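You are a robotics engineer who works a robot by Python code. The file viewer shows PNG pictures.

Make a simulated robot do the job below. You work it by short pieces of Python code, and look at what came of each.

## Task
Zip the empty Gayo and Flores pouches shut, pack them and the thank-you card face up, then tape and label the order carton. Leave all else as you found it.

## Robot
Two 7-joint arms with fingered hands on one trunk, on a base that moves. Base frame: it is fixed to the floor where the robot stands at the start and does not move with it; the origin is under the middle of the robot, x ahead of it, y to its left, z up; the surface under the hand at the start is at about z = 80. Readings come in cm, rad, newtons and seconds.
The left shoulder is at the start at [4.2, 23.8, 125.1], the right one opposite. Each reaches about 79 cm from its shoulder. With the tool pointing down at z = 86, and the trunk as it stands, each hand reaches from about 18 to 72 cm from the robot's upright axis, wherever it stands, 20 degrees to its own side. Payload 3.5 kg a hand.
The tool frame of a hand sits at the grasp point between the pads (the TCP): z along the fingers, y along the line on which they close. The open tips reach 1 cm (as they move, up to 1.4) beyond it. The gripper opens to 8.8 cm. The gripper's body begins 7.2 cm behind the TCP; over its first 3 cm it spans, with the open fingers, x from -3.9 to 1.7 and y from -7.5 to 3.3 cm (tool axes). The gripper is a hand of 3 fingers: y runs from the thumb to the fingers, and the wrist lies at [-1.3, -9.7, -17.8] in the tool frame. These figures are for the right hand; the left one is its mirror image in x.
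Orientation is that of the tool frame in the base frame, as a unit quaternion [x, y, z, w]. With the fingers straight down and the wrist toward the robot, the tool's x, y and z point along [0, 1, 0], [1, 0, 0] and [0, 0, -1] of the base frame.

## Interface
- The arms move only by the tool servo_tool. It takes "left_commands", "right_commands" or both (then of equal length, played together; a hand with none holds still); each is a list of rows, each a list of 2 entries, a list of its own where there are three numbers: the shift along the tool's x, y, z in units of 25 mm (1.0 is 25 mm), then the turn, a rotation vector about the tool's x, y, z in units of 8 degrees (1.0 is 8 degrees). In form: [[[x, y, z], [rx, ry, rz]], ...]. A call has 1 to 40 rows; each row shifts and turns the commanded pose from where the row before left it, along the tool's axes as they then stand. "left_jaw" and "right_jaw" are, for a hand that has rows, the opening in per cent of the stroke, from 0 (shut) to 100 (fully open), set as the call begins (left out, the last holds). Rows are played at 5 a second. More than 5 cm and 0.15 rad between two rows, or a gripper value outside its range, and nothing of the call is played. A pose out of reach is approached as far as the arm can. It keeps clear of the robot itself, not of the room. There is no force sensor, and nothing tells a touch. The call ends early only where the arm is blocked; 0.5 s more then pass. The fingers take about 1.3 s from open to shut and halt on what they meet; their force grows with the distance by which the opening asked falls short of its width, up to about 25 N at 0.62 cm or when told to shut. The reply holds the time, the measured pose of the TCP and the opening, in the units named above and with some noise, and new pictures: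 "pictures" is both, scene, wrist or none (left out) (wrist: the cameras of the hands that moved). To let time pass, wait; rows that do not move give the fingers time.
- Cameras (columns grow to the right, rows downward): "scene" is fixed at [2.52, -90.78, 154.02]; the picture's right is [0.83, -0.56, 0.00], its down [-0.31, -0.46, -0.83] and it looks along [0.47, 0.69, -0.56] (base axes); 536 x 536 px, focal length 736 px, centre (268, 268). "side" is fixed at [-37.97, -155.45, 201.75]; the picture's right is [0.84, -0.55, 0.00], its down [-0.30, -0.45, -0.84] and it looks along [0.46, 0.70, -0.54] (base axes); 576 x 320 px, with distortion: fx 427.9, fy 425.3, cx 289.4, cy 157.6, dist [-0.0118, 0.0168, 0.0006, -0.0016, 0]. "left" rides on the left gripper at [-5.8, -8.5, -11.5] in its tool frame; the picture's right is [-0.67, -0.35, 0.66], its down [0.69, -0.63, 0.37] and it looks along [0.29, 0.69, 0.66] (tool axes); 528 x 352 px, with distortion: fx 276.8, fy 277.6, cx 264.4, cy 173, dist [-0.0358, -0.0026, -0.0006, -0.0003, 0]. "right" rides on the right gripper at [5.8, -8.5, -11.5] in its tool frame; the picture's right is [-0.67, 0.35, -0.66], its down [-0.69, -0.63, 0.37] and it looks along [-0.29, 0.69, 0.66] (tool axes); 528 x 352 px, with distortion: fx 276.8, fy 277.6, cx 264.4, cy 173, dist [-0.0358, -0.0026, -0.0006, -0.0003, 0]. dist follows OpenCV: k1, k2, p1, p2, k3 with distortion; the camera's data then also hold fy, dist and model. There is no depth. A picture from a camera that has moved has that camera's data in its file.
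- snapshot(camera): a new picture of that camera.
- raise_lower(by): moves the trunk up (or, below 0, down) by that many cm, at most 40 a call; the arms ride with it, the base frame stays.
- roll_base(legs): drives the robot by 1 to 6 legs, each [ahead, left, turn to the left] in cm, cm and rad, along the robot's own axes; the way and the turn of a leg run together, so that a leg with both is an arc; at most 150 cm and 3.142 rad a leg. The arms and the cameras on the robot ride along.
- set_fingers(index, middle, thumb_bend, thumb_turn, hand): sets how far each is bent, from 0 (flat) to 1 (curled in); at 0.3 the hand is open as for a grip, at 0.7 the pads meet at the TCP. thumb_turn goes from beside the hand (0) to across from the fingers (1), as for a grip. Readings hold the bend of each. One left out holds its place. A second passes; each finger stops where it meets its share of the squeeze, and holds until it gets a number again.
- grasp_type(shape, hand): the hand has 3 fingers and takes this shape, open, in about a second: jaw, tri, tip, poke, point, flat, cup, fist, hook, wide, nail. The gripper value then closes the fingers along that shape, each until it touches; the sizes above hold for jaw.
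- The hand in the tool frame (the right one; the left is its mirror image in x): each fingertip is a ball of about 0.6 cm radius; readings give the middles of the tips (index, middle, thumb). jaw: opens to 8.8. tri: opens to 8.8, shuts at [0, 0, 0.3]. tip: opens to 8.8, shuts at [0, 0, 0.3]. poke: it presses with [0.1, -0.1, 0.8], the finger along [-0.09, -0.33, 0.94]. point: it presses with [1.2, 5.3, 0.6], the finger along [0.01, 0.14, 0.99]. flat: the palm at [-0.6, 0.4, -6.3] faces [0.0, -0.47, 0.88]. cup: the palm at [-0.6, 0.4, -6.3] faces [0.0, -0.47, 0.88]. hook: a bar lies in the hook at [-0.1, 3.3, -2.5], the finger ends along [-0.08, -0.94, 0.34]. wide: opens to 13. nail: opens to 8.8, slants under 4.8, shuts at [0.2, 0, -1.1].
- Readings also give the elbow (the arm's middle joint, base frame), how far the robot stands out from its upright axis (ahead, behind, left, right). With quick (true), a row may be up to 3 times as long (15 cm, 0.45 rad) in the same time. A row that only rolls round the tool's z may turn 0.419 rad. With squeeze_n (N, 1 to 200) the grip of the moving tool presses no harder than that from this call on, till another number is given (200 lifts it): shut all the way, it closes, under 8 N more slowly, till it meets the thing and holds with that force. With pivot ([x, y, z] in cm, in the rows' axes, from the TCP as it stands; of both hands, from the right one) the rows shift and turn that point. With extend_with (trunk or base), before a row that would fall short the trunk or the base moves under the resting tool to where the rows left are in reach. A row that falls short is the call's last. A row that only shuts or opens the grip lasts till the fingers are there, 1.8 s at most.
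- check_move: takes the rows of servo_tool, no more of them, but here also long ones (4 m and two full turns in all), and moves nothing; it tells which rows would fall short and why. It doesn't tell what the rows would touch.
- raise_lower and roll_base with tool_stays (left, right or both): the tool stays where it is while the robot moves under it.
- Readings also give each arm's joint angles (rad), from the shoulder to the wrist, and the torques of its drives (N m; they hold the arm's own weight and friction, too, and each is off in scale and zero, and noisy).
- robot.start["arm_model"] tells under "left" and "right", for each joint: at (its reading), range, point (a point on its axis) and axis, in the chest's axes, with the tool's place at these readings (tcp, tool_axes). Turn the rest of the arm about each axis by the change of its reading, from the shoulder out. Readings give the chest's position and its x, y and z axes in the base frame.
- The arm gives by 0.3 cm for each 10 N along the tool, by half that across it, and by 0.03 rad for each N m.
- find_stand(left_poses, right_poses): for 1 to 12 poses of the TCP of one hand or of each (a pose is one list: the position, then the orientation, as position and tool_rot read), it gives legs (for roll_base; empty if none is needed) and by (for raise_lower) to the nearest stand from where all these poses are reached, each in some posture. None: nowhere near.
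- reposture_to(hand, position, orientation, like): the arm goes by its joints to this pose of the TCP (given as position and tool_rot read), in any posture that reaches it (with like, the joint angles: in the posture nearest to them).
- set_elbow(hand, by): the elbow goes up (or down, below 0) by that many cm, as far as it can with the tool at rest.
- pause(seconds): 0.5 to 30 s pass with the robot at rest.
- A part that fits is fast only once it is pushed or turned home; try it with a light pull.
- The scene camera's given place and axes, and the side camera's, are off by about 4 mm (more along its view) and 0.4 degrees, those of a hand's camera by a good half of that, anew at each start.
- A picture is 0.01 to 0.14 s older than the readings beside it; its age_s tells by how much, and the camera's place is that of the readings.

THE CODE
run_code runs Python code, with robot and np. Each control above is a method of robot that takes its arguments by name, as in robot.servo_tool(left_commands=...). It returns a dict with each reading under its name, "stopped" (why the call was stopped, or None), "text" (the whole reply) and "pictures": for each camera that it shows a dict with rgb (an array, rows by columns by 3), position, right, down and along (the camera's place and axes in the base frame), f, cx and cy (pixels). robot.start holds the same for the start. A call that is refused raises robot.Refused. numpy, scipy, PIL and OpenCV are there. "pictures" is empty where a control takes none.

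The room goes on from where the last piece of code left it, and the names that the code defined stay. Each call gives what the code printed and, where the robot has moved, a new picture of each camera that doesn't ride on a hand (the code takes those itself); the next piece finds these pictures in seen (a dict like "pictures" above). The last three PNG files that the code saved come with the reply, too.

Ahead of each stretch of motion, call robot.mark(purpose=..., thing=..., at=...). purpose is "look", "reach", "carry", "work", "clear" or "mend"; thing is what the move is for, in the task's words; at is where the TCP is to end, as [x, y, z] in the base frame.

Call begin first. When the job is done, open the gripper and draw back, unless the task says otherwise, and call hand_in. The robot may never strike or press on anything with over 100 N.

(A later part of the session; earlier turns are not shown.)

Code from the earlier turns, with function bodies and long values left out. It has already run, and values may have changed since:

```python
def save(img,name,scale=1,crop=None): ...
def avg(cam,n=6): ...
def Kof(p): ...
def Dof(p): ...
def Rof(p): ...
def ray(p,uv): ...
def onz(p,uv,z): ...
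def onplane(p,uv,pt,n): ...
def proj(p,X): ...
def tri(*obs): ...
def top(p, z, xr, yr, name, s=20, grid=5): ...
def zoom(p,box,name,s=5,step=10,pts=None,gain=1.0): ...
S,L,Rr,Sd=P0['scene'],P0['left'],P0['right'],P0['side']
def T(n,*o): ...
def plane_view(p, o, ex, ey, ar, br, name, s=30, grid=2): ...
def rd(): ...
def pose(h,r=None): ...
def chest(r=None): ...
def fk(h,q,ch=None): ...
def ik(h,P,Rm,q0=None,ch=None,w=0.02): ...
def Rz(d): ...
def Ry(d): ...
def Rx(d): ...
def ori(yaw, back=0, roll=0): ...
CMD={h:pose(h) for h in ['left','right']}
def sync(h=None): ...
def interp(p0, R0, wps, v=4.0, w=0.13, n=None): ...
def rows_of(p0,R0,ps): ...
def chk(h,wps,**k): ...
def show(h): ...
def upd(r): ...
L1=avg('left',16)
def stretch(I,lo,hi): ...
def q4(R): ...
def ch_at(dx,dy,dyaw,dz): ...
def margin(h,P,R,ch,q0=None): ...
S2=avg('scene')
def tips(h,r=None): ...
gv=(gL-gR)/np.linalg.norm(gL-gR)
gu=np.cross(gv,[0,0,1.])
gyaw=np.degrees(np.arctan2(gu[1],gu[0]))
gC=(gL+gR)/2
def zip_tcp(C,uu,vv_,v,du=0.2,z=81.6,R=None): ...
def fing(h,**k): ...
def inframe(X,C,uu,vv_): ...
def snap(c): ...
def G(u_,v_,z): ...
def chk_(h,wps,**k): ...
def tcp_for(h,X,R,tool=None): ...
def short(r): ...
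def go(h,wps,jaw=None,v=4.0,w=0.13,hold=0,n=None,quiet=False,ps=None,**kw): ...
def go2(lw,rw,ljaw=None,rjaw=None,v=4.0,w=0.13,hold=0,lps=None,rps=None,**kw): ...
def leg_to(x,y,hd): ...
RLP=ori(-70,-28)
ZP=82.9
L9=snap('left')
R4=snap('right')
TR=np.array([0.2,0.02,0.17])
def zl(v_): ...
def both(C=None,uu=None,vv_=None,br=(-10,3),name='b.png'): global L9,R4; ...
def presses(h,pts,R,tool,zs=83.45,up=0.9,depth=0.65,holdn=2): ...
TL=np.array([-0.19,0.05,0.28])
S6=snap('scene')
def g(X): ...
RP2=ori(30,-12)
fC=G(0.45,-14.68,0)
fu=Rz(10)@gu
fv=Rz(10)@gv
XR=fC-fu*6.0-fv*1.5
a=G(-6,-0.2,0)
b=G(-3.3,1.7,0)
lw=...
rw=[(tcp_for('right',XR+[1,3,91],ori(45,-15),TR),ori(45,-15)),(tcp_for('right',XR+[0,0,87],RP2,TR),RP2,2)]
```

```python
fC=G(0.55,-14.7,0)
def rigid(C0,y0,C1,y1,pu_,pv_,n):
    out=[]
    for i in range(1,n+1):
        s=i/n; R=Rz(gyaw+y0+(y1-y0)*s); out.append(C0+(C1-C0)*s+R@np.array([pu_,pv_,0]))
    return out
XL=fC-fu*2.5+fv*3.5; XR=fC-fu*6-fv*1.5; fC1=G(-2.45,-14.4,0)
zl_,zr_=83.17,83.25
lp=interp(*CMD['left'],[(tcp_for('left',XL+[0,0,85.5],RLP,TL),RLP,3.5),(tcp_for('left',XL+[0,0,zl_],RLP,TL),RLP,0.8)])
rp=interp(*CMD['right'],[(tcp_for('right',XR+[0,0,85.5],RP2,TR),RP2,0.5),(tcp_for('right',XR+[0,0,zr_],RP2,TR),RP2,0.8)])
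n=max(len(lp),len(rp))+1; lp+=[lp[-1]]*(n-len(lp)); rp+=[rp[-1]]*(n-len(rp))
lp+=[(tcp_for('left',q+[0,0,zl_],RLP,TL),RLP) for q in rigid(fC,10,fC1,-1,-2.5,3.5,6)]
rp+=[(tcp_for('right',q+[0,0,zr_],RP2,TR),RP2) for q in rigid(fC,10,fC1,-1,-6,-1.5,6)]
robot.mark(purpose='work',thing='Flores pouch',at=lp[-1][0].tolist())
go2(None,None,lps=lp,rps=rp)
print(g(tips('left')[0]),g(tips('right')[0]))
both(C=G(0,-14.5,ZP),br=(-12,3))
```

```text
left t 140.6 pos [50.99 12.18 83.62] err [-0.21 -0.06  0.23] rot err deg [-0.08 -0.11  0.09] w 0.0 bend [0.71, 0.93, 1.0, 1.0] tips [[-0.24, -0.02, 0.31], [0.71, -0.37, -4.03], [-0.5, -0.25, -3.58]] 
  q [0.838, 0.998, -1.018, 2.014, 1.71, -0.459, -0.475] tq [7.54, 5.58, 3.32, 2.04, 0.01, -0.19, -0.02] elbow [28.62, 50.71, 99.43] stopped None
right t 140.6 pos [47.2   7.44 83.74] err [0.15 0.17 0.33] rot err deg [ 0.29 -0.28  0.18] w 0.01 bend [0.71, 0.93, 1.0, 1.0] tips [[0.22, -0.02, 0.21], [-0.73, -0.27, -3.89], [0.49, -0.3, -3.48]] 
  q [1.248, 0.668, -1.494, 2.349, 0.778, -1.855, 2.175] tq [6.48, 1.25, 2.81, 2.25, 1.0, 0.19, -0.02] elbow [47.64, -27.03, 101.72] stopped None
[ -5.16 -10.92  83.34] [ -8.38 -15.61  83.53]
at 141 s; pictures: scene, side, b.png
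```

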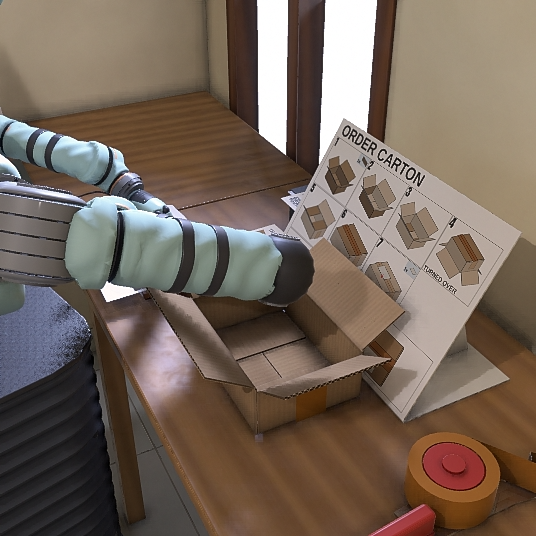

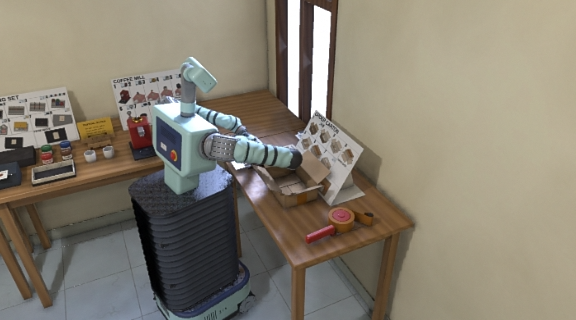

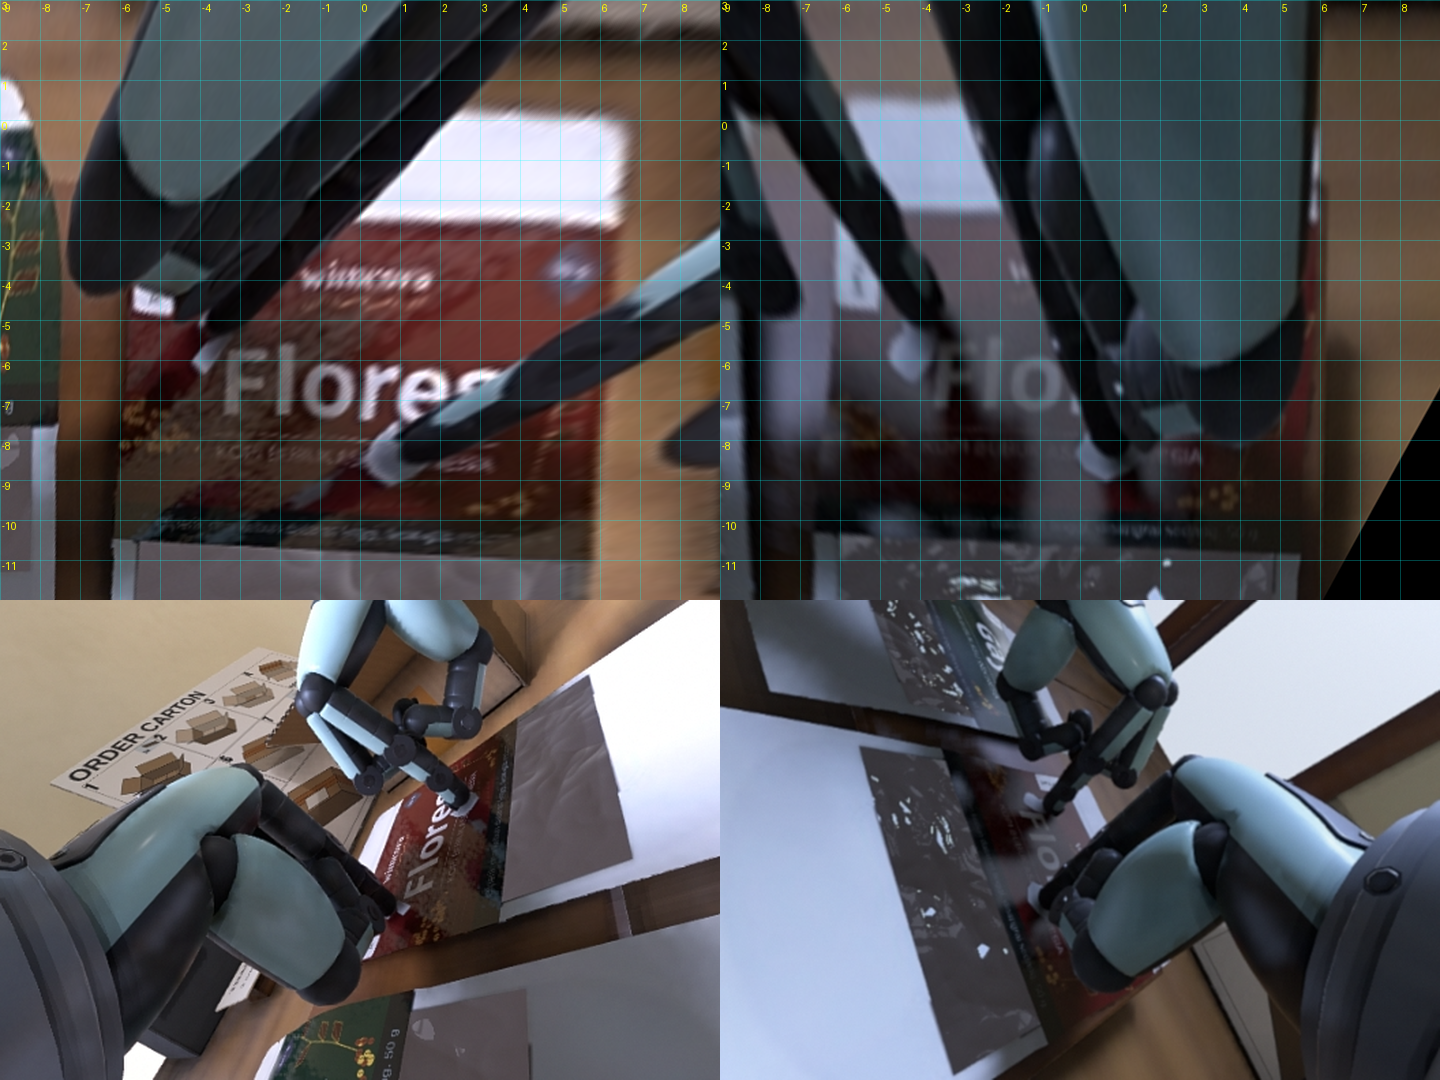

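```python
RL2=ori(-92,-28)
def fz(v_): return G(-1.9+0.025*(v_+8.5)+0.15,v_,0)
vs=np.linspace(-19.9,-9.1,13); print(vs)
ps=presses('left',[fz(v_) for v_ in vs[:5]],RL2,TL)
pl=CMD['left'][0].copy()
pre=interp(*CMD['left'],[(pl+[0,0,1.5],RLP,0.8),(tcp_for('left',G(-1.5,-12,85.5),RL2,TL),RL2,2),(ps[0][0]+[0,0,0.6],RL2,3)])
print(robot.check_move(left_commands=rows_of(*CMD['left'],pre+ps[:-1]))['text'])
robot.mark(purpose='work',thing='Flores pouch zip',at=ps[-2][0].tolist())
go2(None,None,lps=pre,rps=[(CMD['right'][0]+[0,0,0.08],RP2)])
both(C=G(0,-14.5,ZP),br=(-12,3))
```

```text
[-19.9 -19.  -18.1 -17.2 -16.3 -15.4 -14.5 -13.6 -12.7 -11.8 -10.9 -10.   -9.1]
every row is in reach
left fingertips at the last pose, as now bent (base frame): [[53.3, 6.5, 82.9], [54.2, 8.5, 86.5], [53.0, 8.3, 86.0]]
left t 144.5 pos [52.91  2.76 85.26] err [-0.26 -0.12  0.09] rot err deg [ 0.09 -0.03 -0.  ] w 0.0 bend [0.71, 0.93, 1.0, 1.0] tips [[-0.13, 0.03, 0.15], [0.71, -0.37, -4.03], [-0.5, -0.25, -3.58]] 
  q [1.056, 0.654, -1.03, 1.662, 2.187, -0.864, -0.801] tq [11.28, 4.12, 5.32, 3.04, 0.26, 0.47, 0.02] elbow [36.56, 42.07, 98.08] stopped None
right t 144.5 pos [47.18  7.35 83.77] err [0.13 0.08 0.28] rot err deg [ 0.29 -0.28  0.18] w 0.01 bend [0.68, 0.93, 1.0, 1.0] tips [[0.07, 0.34, 0.28], [-0.73, -0.27, -3.89], [0.49, -0.3, -3.48]] 
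  q [1.246, 0.668, -1.494, 2.351, 0.778, -1.857, 2.175] tq [7.07, 1.5, 3.16, 1.82, 0.52, 0.34, -0.02] elbow [47.56, -26.4, 101.68] stopped None
at 145 s; pictures: scene, side, b.png
```

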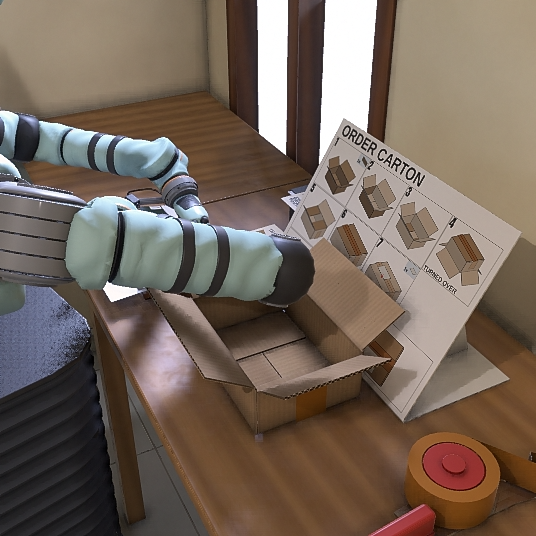

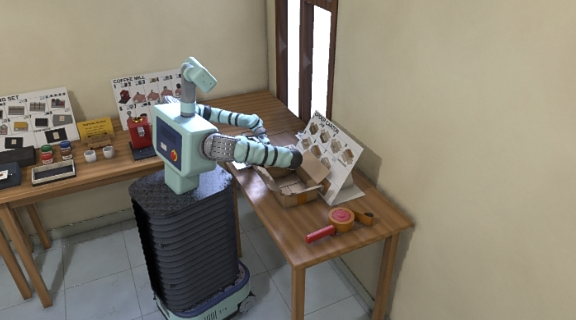

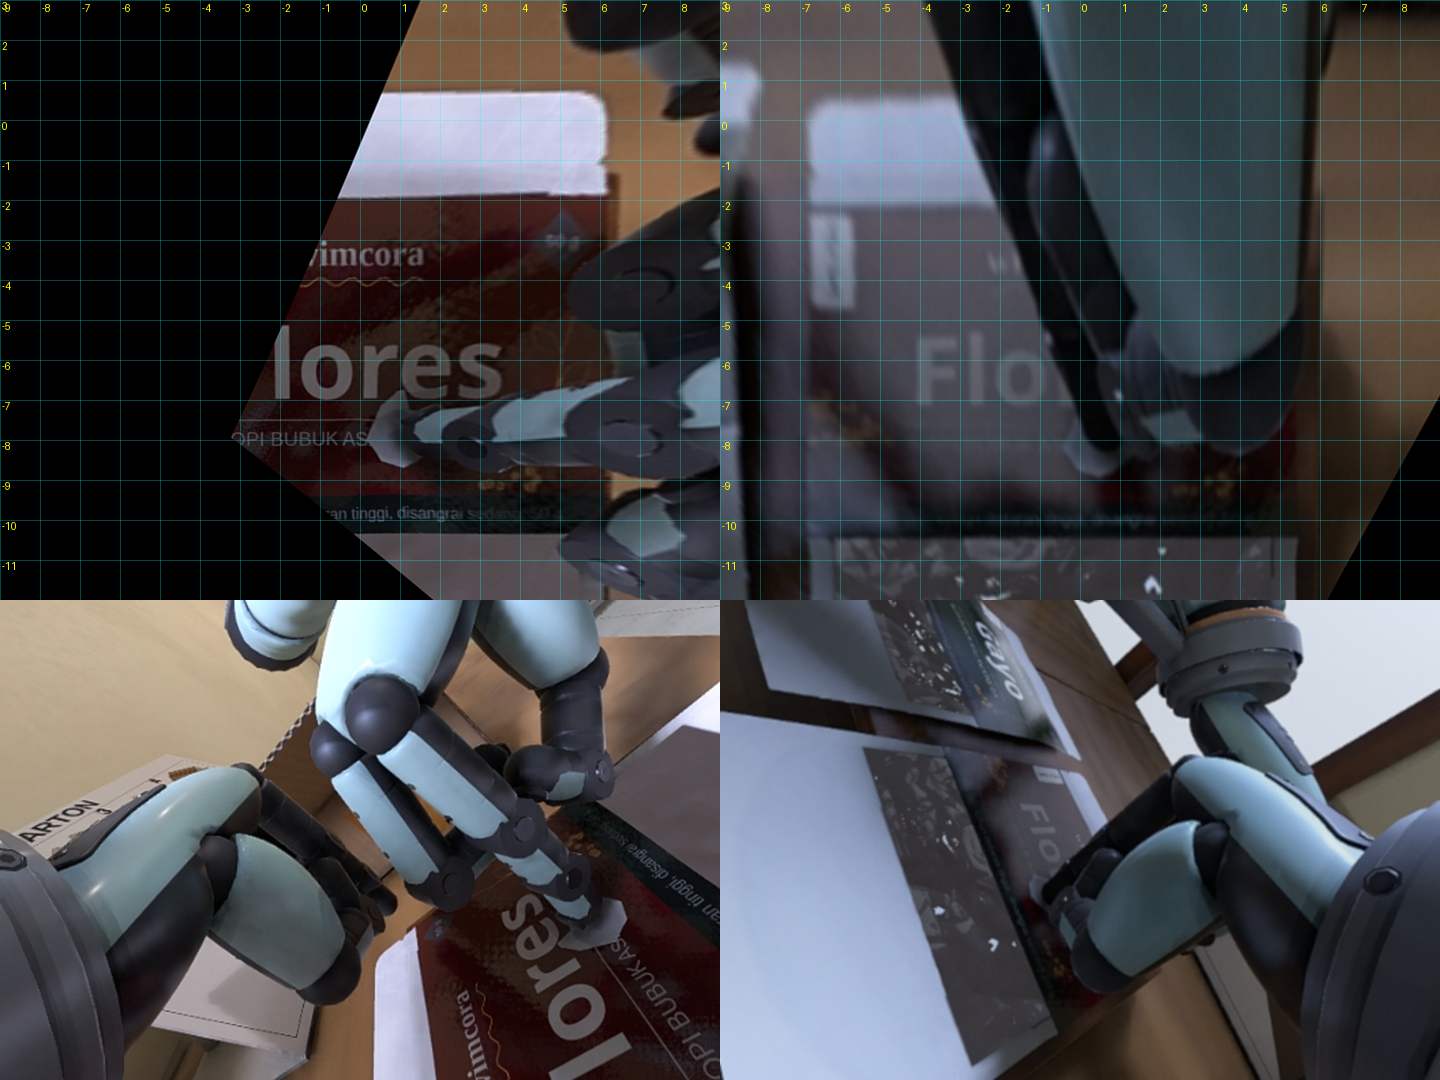

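```python
pr=CMD['right'][0].copy()
go('right',[(pr-gu*1.1+gv*0.1,None,0.4)])
both(C=G(0,-14.5,ZP),br=(-12,3))
```

```text
right t 146.5 pos [46.09  7.6  83.71] err [0.12 0.11 0.22] rot err deg [ 0.34 -0.44  0.12] w 0.01 bend [0.66, 0.93, 1.0, 1.0] tips [[0.09, 0.36, 0.45], [-0.73, -0.27, -3.89], [0.49, -0.3, -3.48]] 
  q [1.229, 0.642, -1.494, 2.368, 0.787, -1.92, 2.204] tq [6.4, 0.54, 2.73, 2.72, 1.15, 0.39, -0.03] elbow [47.65, -26.12, 100.96] stopped None
at 147 s; pictures: scene, side, b.png
```

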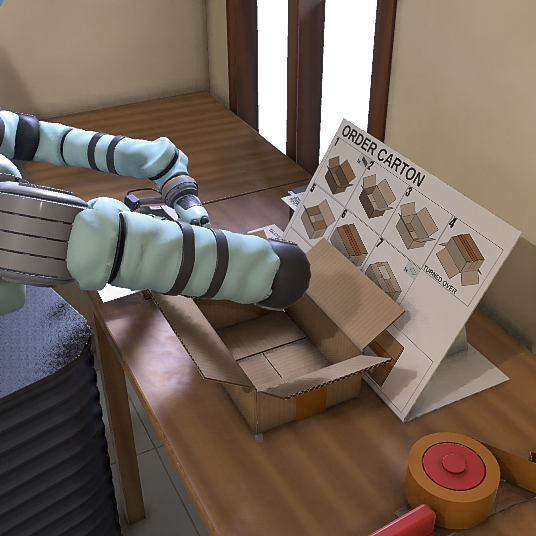

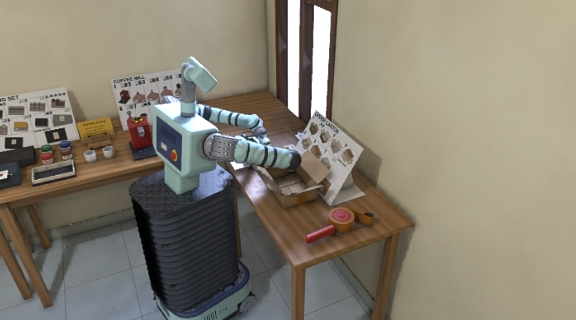

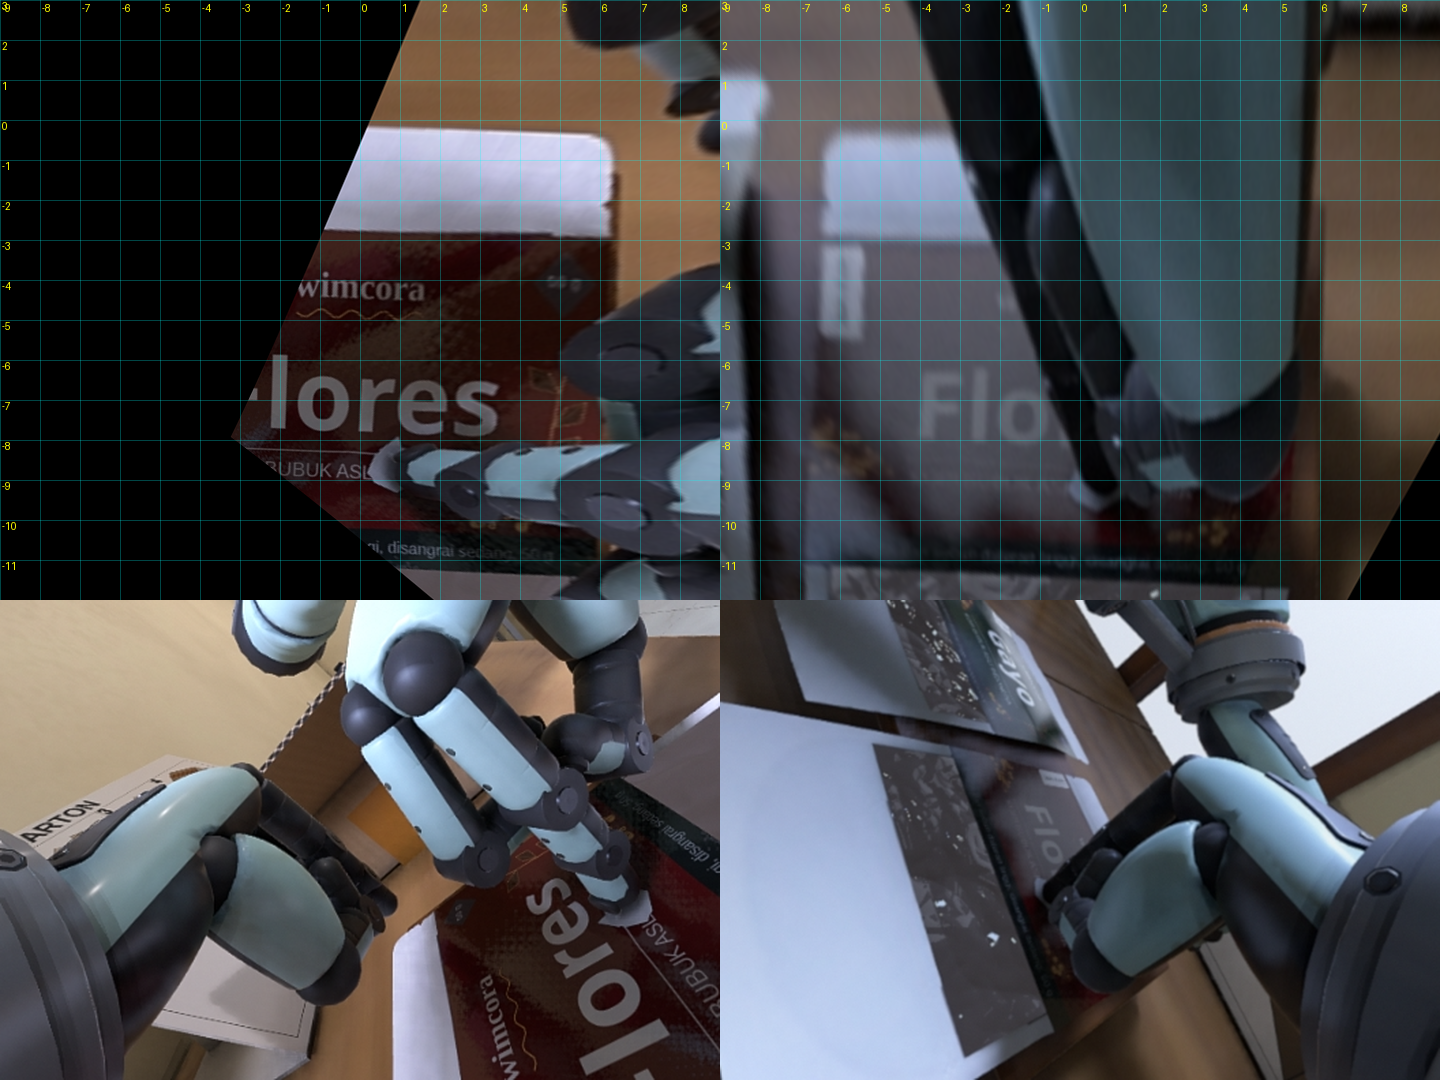

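```python
def fz(v_): return G(-2.15+0.015*(v_+20),v_+0.1,0)
ps=presses('left',[fz(v_) for v_ in vs[:6]],RL2,TL)
go('left',None,ps=ps[:-1])
print(g(tips('left')[0]),g(tips('right')[0]))
both(C=G(0,-14.5,ZP),br=(-12,3))
```

```text
left t 152.9 pos [53.43  7.4  83.53] err [-0.18 -0.06  0.51] rot err deg [-0.13 -0.14  0.03] w 0.0 bend [0.7, 0.93, 1.0, 1.0] tips [[-0.24, 0.2, 0.37], [0.71, -0.37, -4.03], [-0.5, -0.25, -3.58]] 
  q [0.979, 0.724, -0.976, 1.634, 2.3, -0.951, -0.925] tq [8.18, 6.05, 1.95, -0.04, -0.97, -0.82, -0.09] elbow [34.37, 44.26, 97.14] stopped None
[ -2.29 -15.56  83.3 ] [ -9.35 -15.39  83.54]
at 153 s; pictures: scene, side, b.png
```

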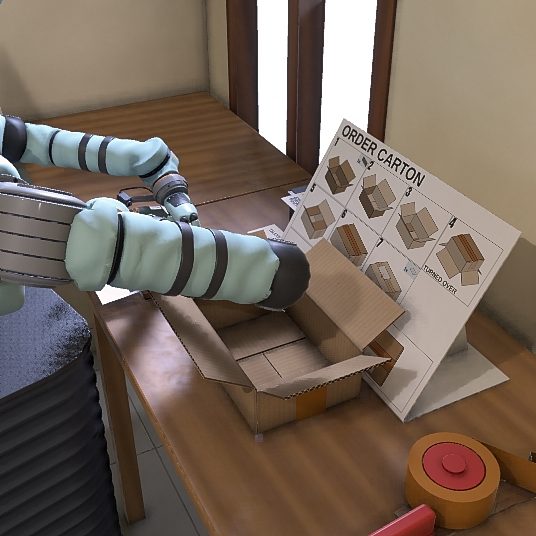

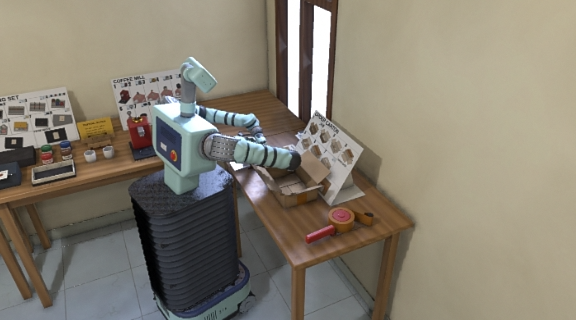

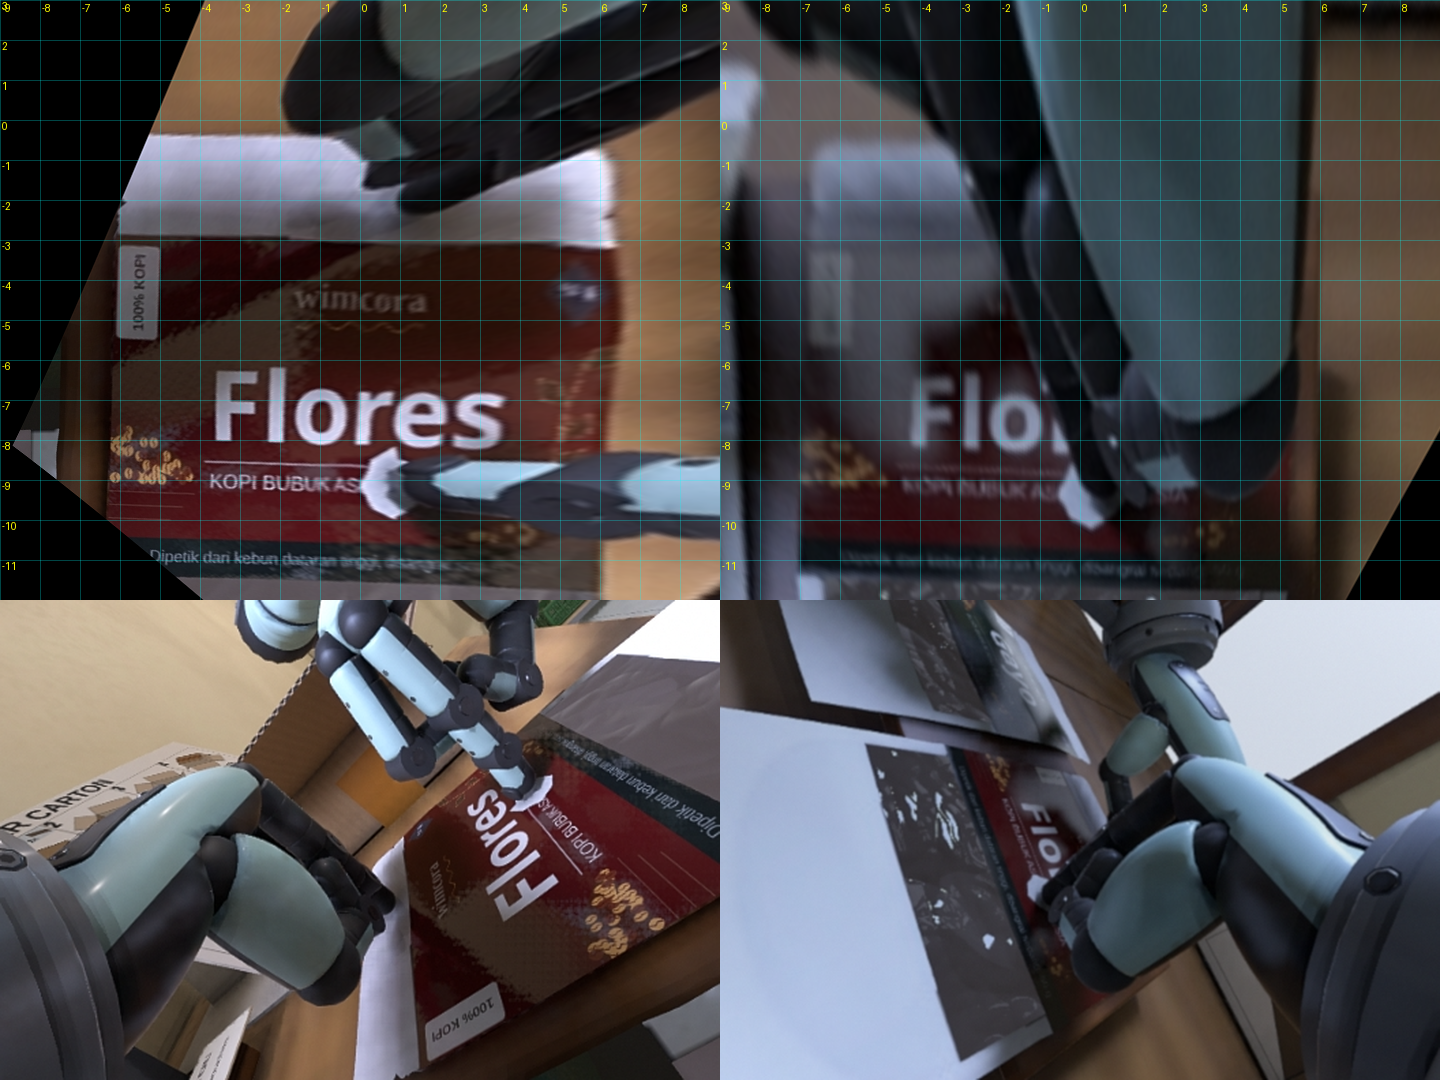

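```python
def fz(v_): return G(-2.38+0.025*(v_+15),v_+0.1,0)
ps=presses('left',[fz(v_) for v_ in vs[6:]],RL2,TL)
go('left',None,ps=[(CMD['left'][0]+[0,0,1.55],RL2)]+ps[:-1])
print(g(tips('left')[0]),g(tips('right')[0]))
both(C=G(0,-14.5,ZP),br=(-12,3))
save(avg('left')['rgb'],'a.png',2.5)
```

```text
left t 163.2 pos [54.09 13.7  83.72] err [-0.03 -0.04  0.7 ] rot err deg [-0.13 -0.22  0.17] w 0.0 bend [0.71, 0.93, 1.0, 1.0] tips [[-0.19, -0.05, 0.2], [0.71, -0.37, -4.03], [-0.5, -0.25, -3.58]] 
  q [0.918, 0.833, -0.892, 1.606, 2.45, -1.098, -1.011] tq [7.36, 5.7, 0.77, 1.38, -1.09, -0.75, -0.06] elbow [32.47, 47.12, 98.07] stopped None
[-2.26 -8.92 83.52] [ -9.3  -15.46  83.54]
at 163 s; pictures: scene, side, b.png, a.png
```

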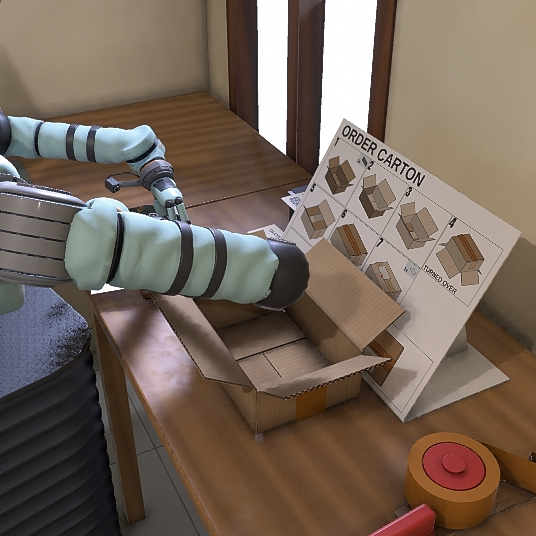

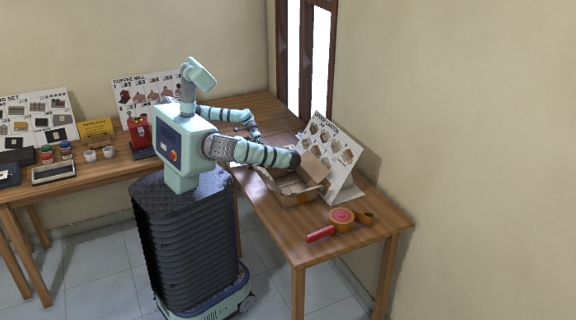

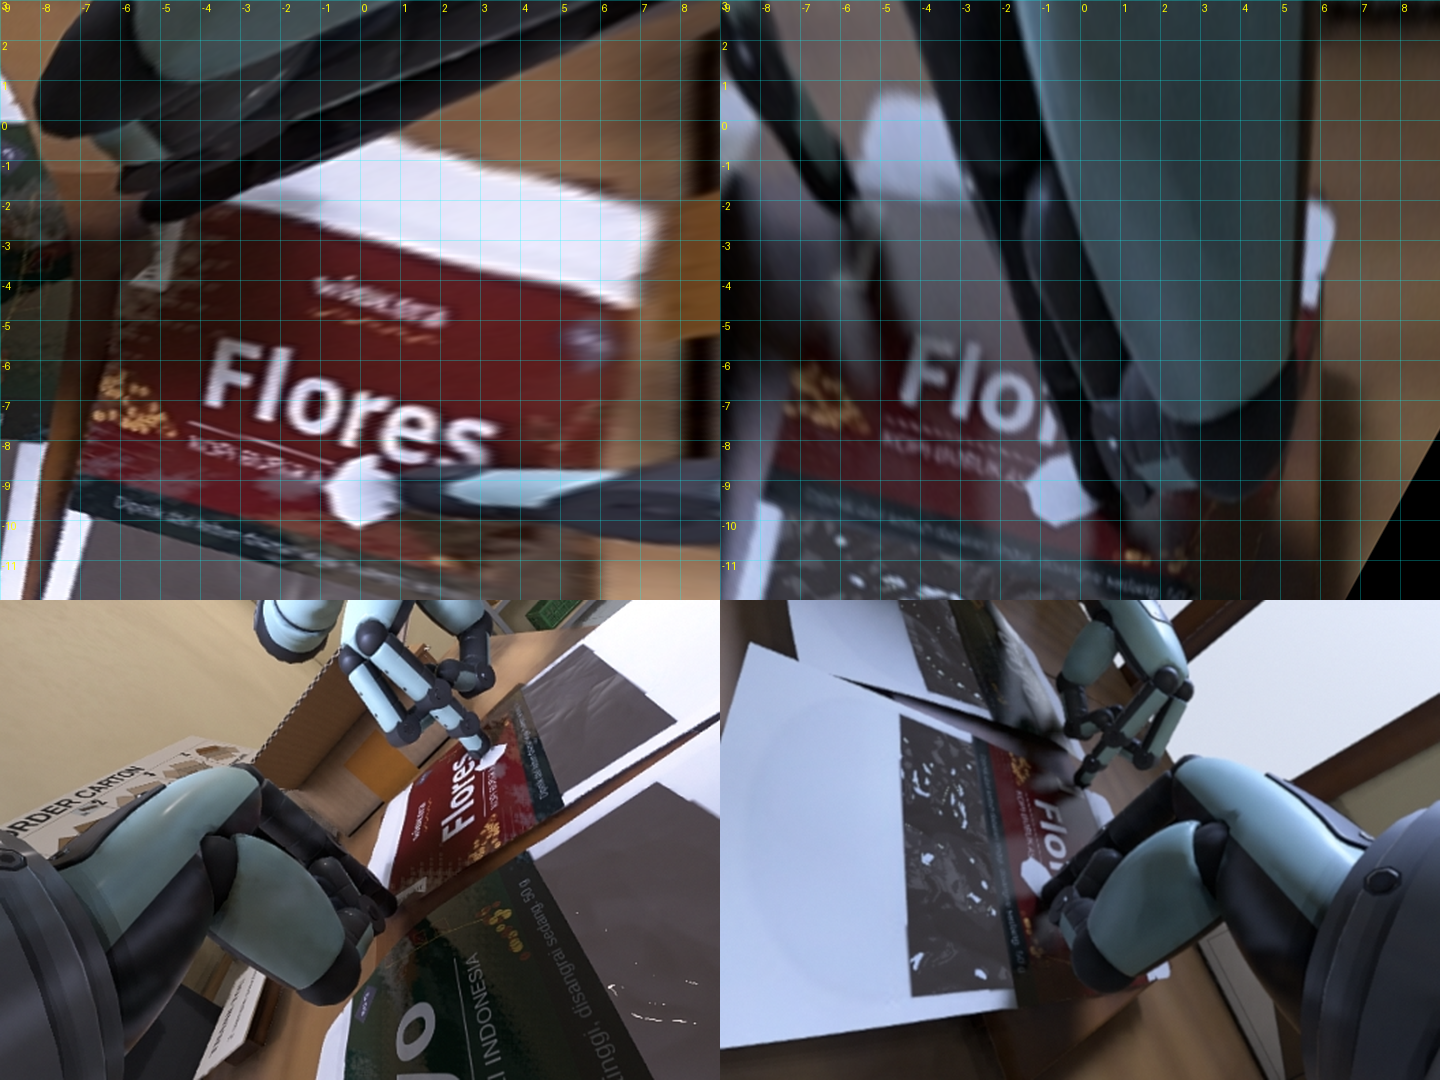

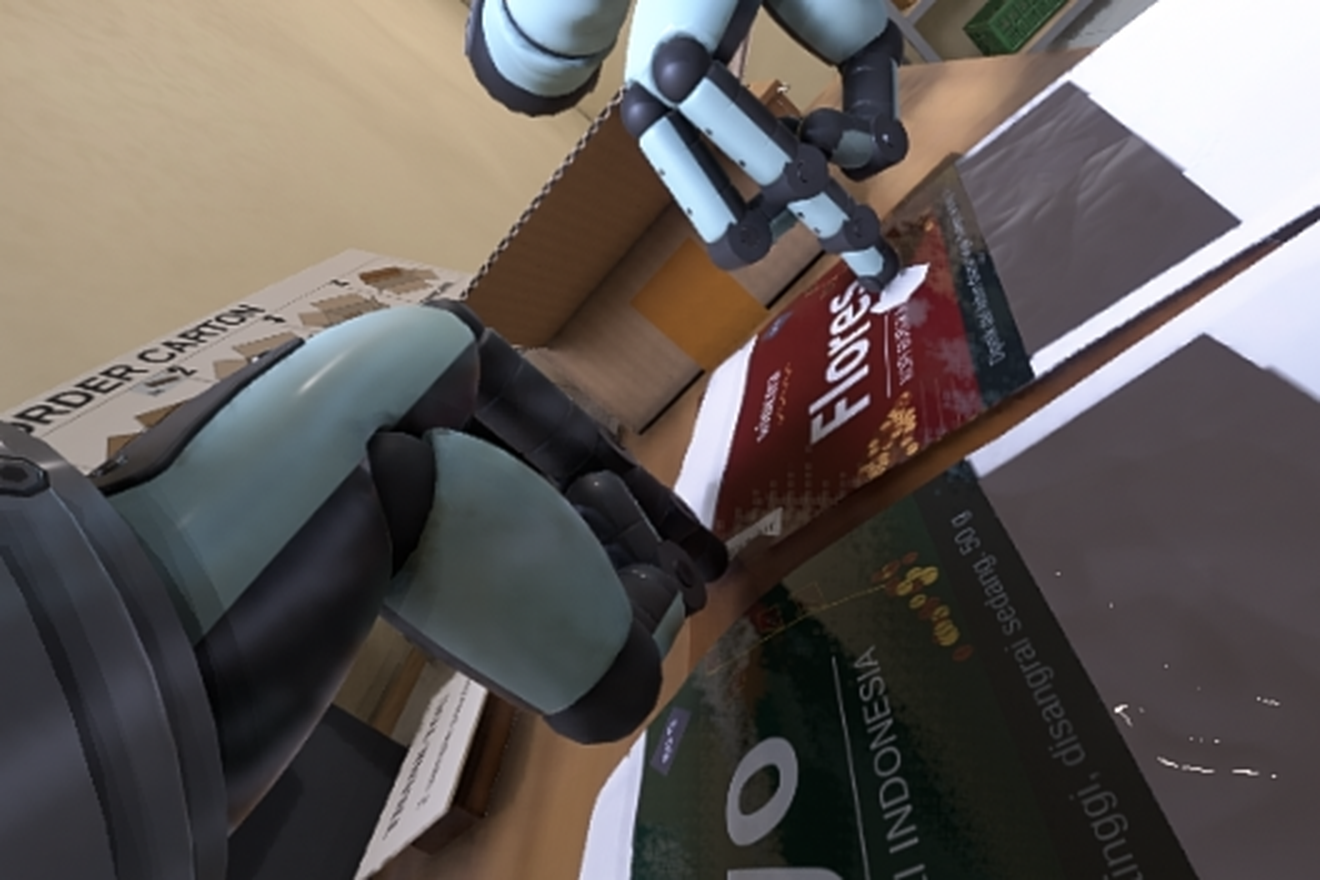

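```python
pl=CMD['left'][0].copy()
a=np.array([-1.85,-12.1]); b=np.array([-9.3,-15.45])
arc=[b+Rz(13*s)[:2,:2]@(a-b) for s in (0.25,0.5,0.75,1)]
lw=[(pl+[0,0,1.7],None,0.9),(tcp_for('left',G(a[0],a[1],84.4),RL2,TL),RL2,2),(tcp_for('left',G(a[0],a[1],83.15),RL2,TL),RL2,0.65),(tcp_for('left',G(a[0],a[1],83.14),RL2,TL),RL2)]+[(tcp_for('left',G(q[0],q[1],83.15),RL2,TL),RL2) for q in arc]
robot.mark(purpose='mend',thing='Flores pouch',at=lw[-1][0].tolist())
go('left',lw)
print(g(tips('left')[0]),g(tips('right')[0]))
both(C=G(0,-14.5,ZP),br=(-12,3))
```

```text
left t 165.9 pos [53.35 12.09 83.71] err [-0.05 -0.21  0.34] rot err deg [-0.13 -0.22  0.17] w 0.0 bend [0.71, 0.93, 1.0, 1.0] tips [[-0.19, -0.05, 0.2], [0.71, -0.37, -4.03], [-0.5, -0.25, -3.58]] 
  q [0.923, 0.822, -0.918, 1.646, 2.405, -1.04, -0.988] tq [9.18, 5.6, 2.86, 1.23, -0.41, -0.4, 0.02] elbow [32.57, 46.67, 97.98] stopped None
[ -2.83 -10.6   83.51] [ -9.26 -15.57  83.43]
at 166 s; pictures: scene, side, b.png
```

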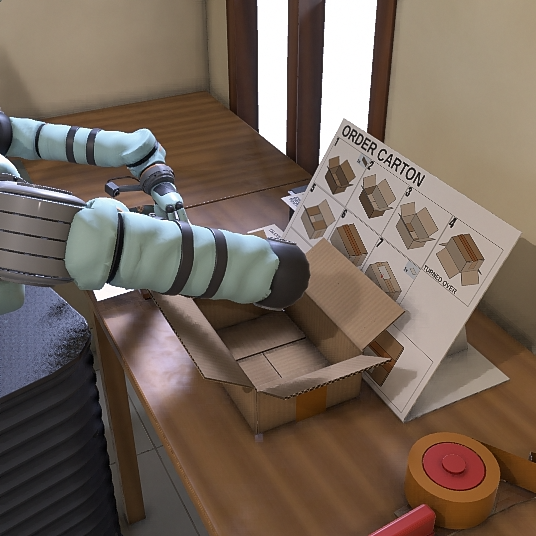

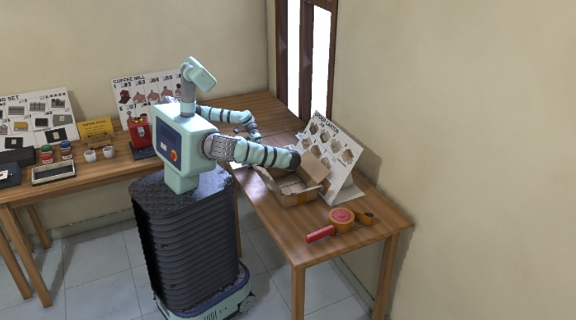

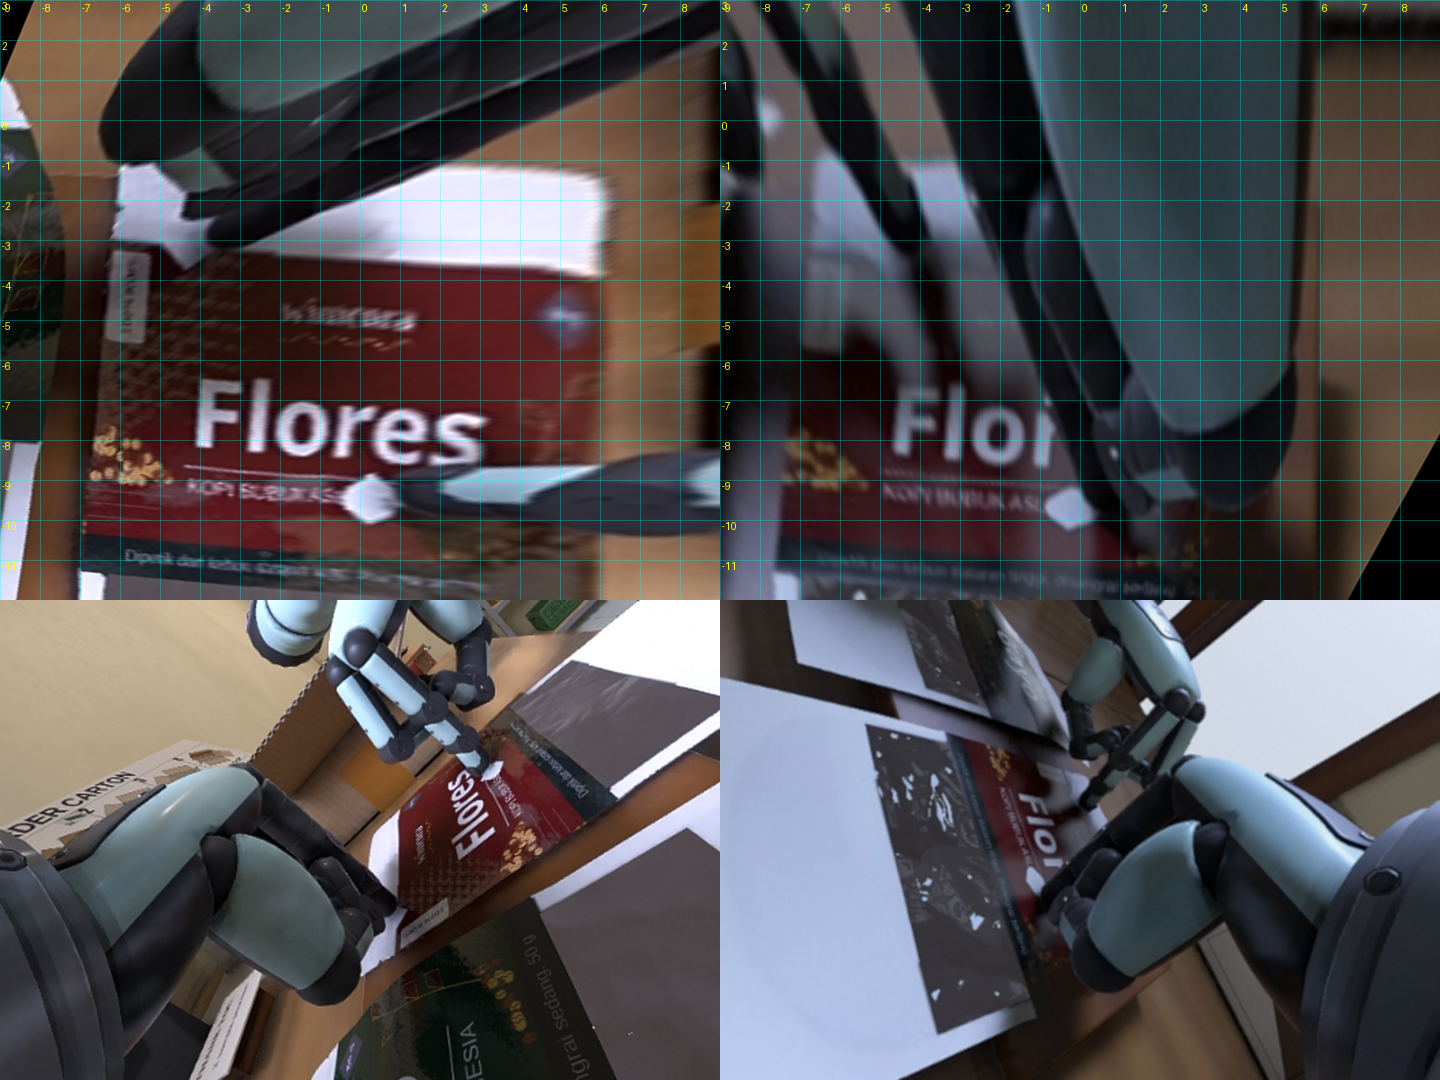

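```python
def fz(v_): return G(-2.5+0.066*(v_+8.3),v_+0.1,0)
ps=presses('left',[fz(v_) for v_ in [-9.45,-10.35,-11.25,-12.15]],RL2,TL)
robot.mark(purpose='work',thing='Flores pouch zip',at=ps[-2][0].tolist())
go('left',None,ps=[(CMD['left'][0]+[0,0,1.2],RL2)]+ps[:-1])
print(g(tips('left')[0]),g(tips('right')[0]))
both(C=G(0,-14.5,ZP),br=(-12,3))
```

```text
left t 170.8 pos [53.1  10.64 83.6 ] err [-0.18 -0.13  0.58] rot err deg [-0.13  0.    0.11] w 0.0 bend [0.71, 0.93, 1.0, 1.0] tips [[-0.3, 0.15, 0.35], [0.71, -0.37, -4.03], [-0.5, -0.25, -3.58]] 
  q [0.935, 0.794, -0.934, 1.653, 2.368, -1.012, -0.963] tq [8.34, 4.95, 2.25, 0.23, -1.12, -0.19, -0.15] elbow [33.19, 45.93, 97.49] stopped None
[ -3.02 -12.32  83.36] [ -9.32 -15.54  83.44]
at 171 s; pictures: scene, side, b.png
```

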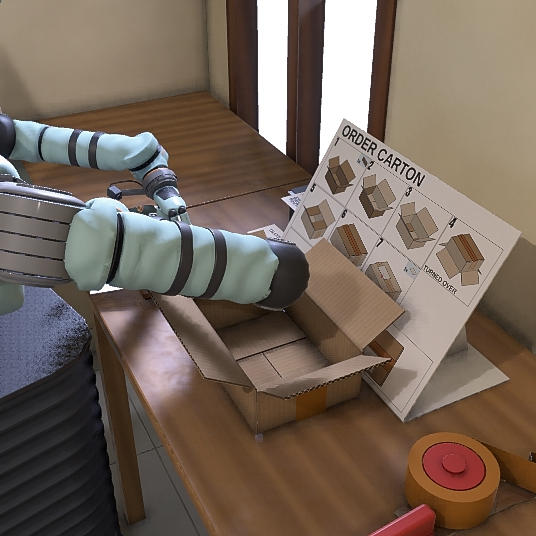

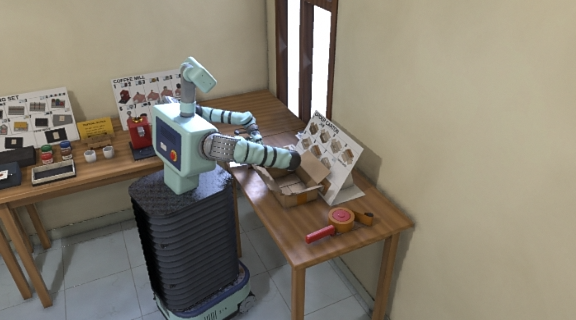

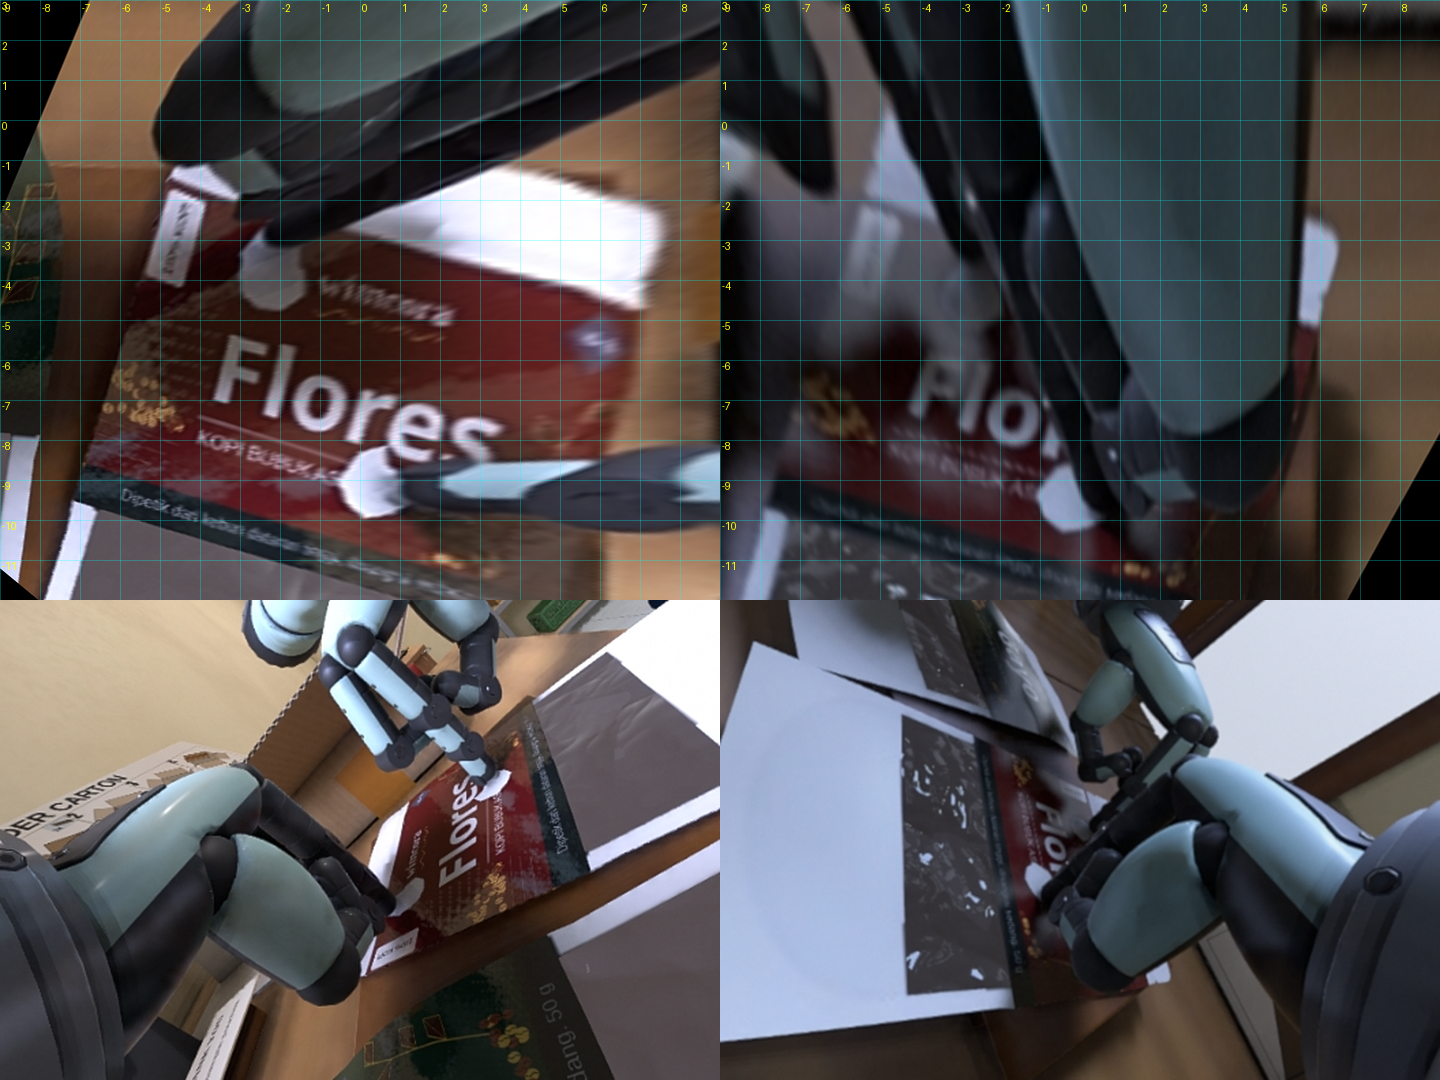

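```python
pl=CMD['left'][0].copy(); pr=CMD['right'][0].copy()
a=np.array([-3.0,-12.3]); b=np.array([-9.3,-15.5])
d=[b+Rz(13*s)[:2,:2]@(a-b)-a+np.array([0.3,0])*s for s in (0.25,0.5,0.75,1)]
lp=[(pl+[0,0,0.33],RL2)]+[(pl+[0,0,0.33]+gu*q[0]+gv*q[1],RL2) for q in d]
rp=[(pr,RP2)]+[(pr+gu*0.3*s,RP2) for s in (0.25,0.5,0.75,1)]
lp+=[lp[-1]]*3+[(lp[-1][0]+[0,0,z],RL2) for z in (0.6,1.5,3.0,4.5)]
rp+=[rp[-1]]+[(rp[-1][0]+[0,0,z],RP2) for z in (0.6,1.5,3.0,4.0)]
robot.mark(purpose='mend',thing='Flores pouch',at=lp[-1][0].tolist())
go2(None,None,lps=lp,rps=rp)
both(C=G(0,-14.5,ZP),br=(-16,3))
```

```text
left t 173.9 pos [52.73 12.21 88.  ] err [-0.11  0.05  0.15] rot err deg [ 0.09 -0.    0.11] w 0.0 bend [0.71, 0.93, 1.0, 1.0] tips [[-0.12, -0.13, 0.16], [0.71, -0.37, -4.03], [-0.5, -0.25, -3.58]] 
  q [0.974, 0.887, -0.894, 1.758, 2.398, -1.03, -0.866] tq [10.7, 5.13, 5.25, 2.06, 0.37, 0.22, 0.02] elbow [32.98, 48.15, 99.95] stopped None
right t 173.9 pos [46.25  7.55 87.61] err [-0.02  0.09  0.12] rot err deg [ 0.24 -0.13  0.28] w 0.01 bend [0.71, 0.93, 1.0, 1.0] tips [[0.22, 0.07, 0.27], [-0.73, -0.27, -3.89], [0.49, -0.3, -3.48]] 
  q [1.299, 0.658, -1.407, 2.428, 0.962, -1.998, 2.232] tq [8.15, 1.11, 6.01, 2.5, -0.59, -0.22, 0.08] elbow [48.27, -25.64, 102.98] stopped None
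at 174 s; pictures: scene, side, b.png
```

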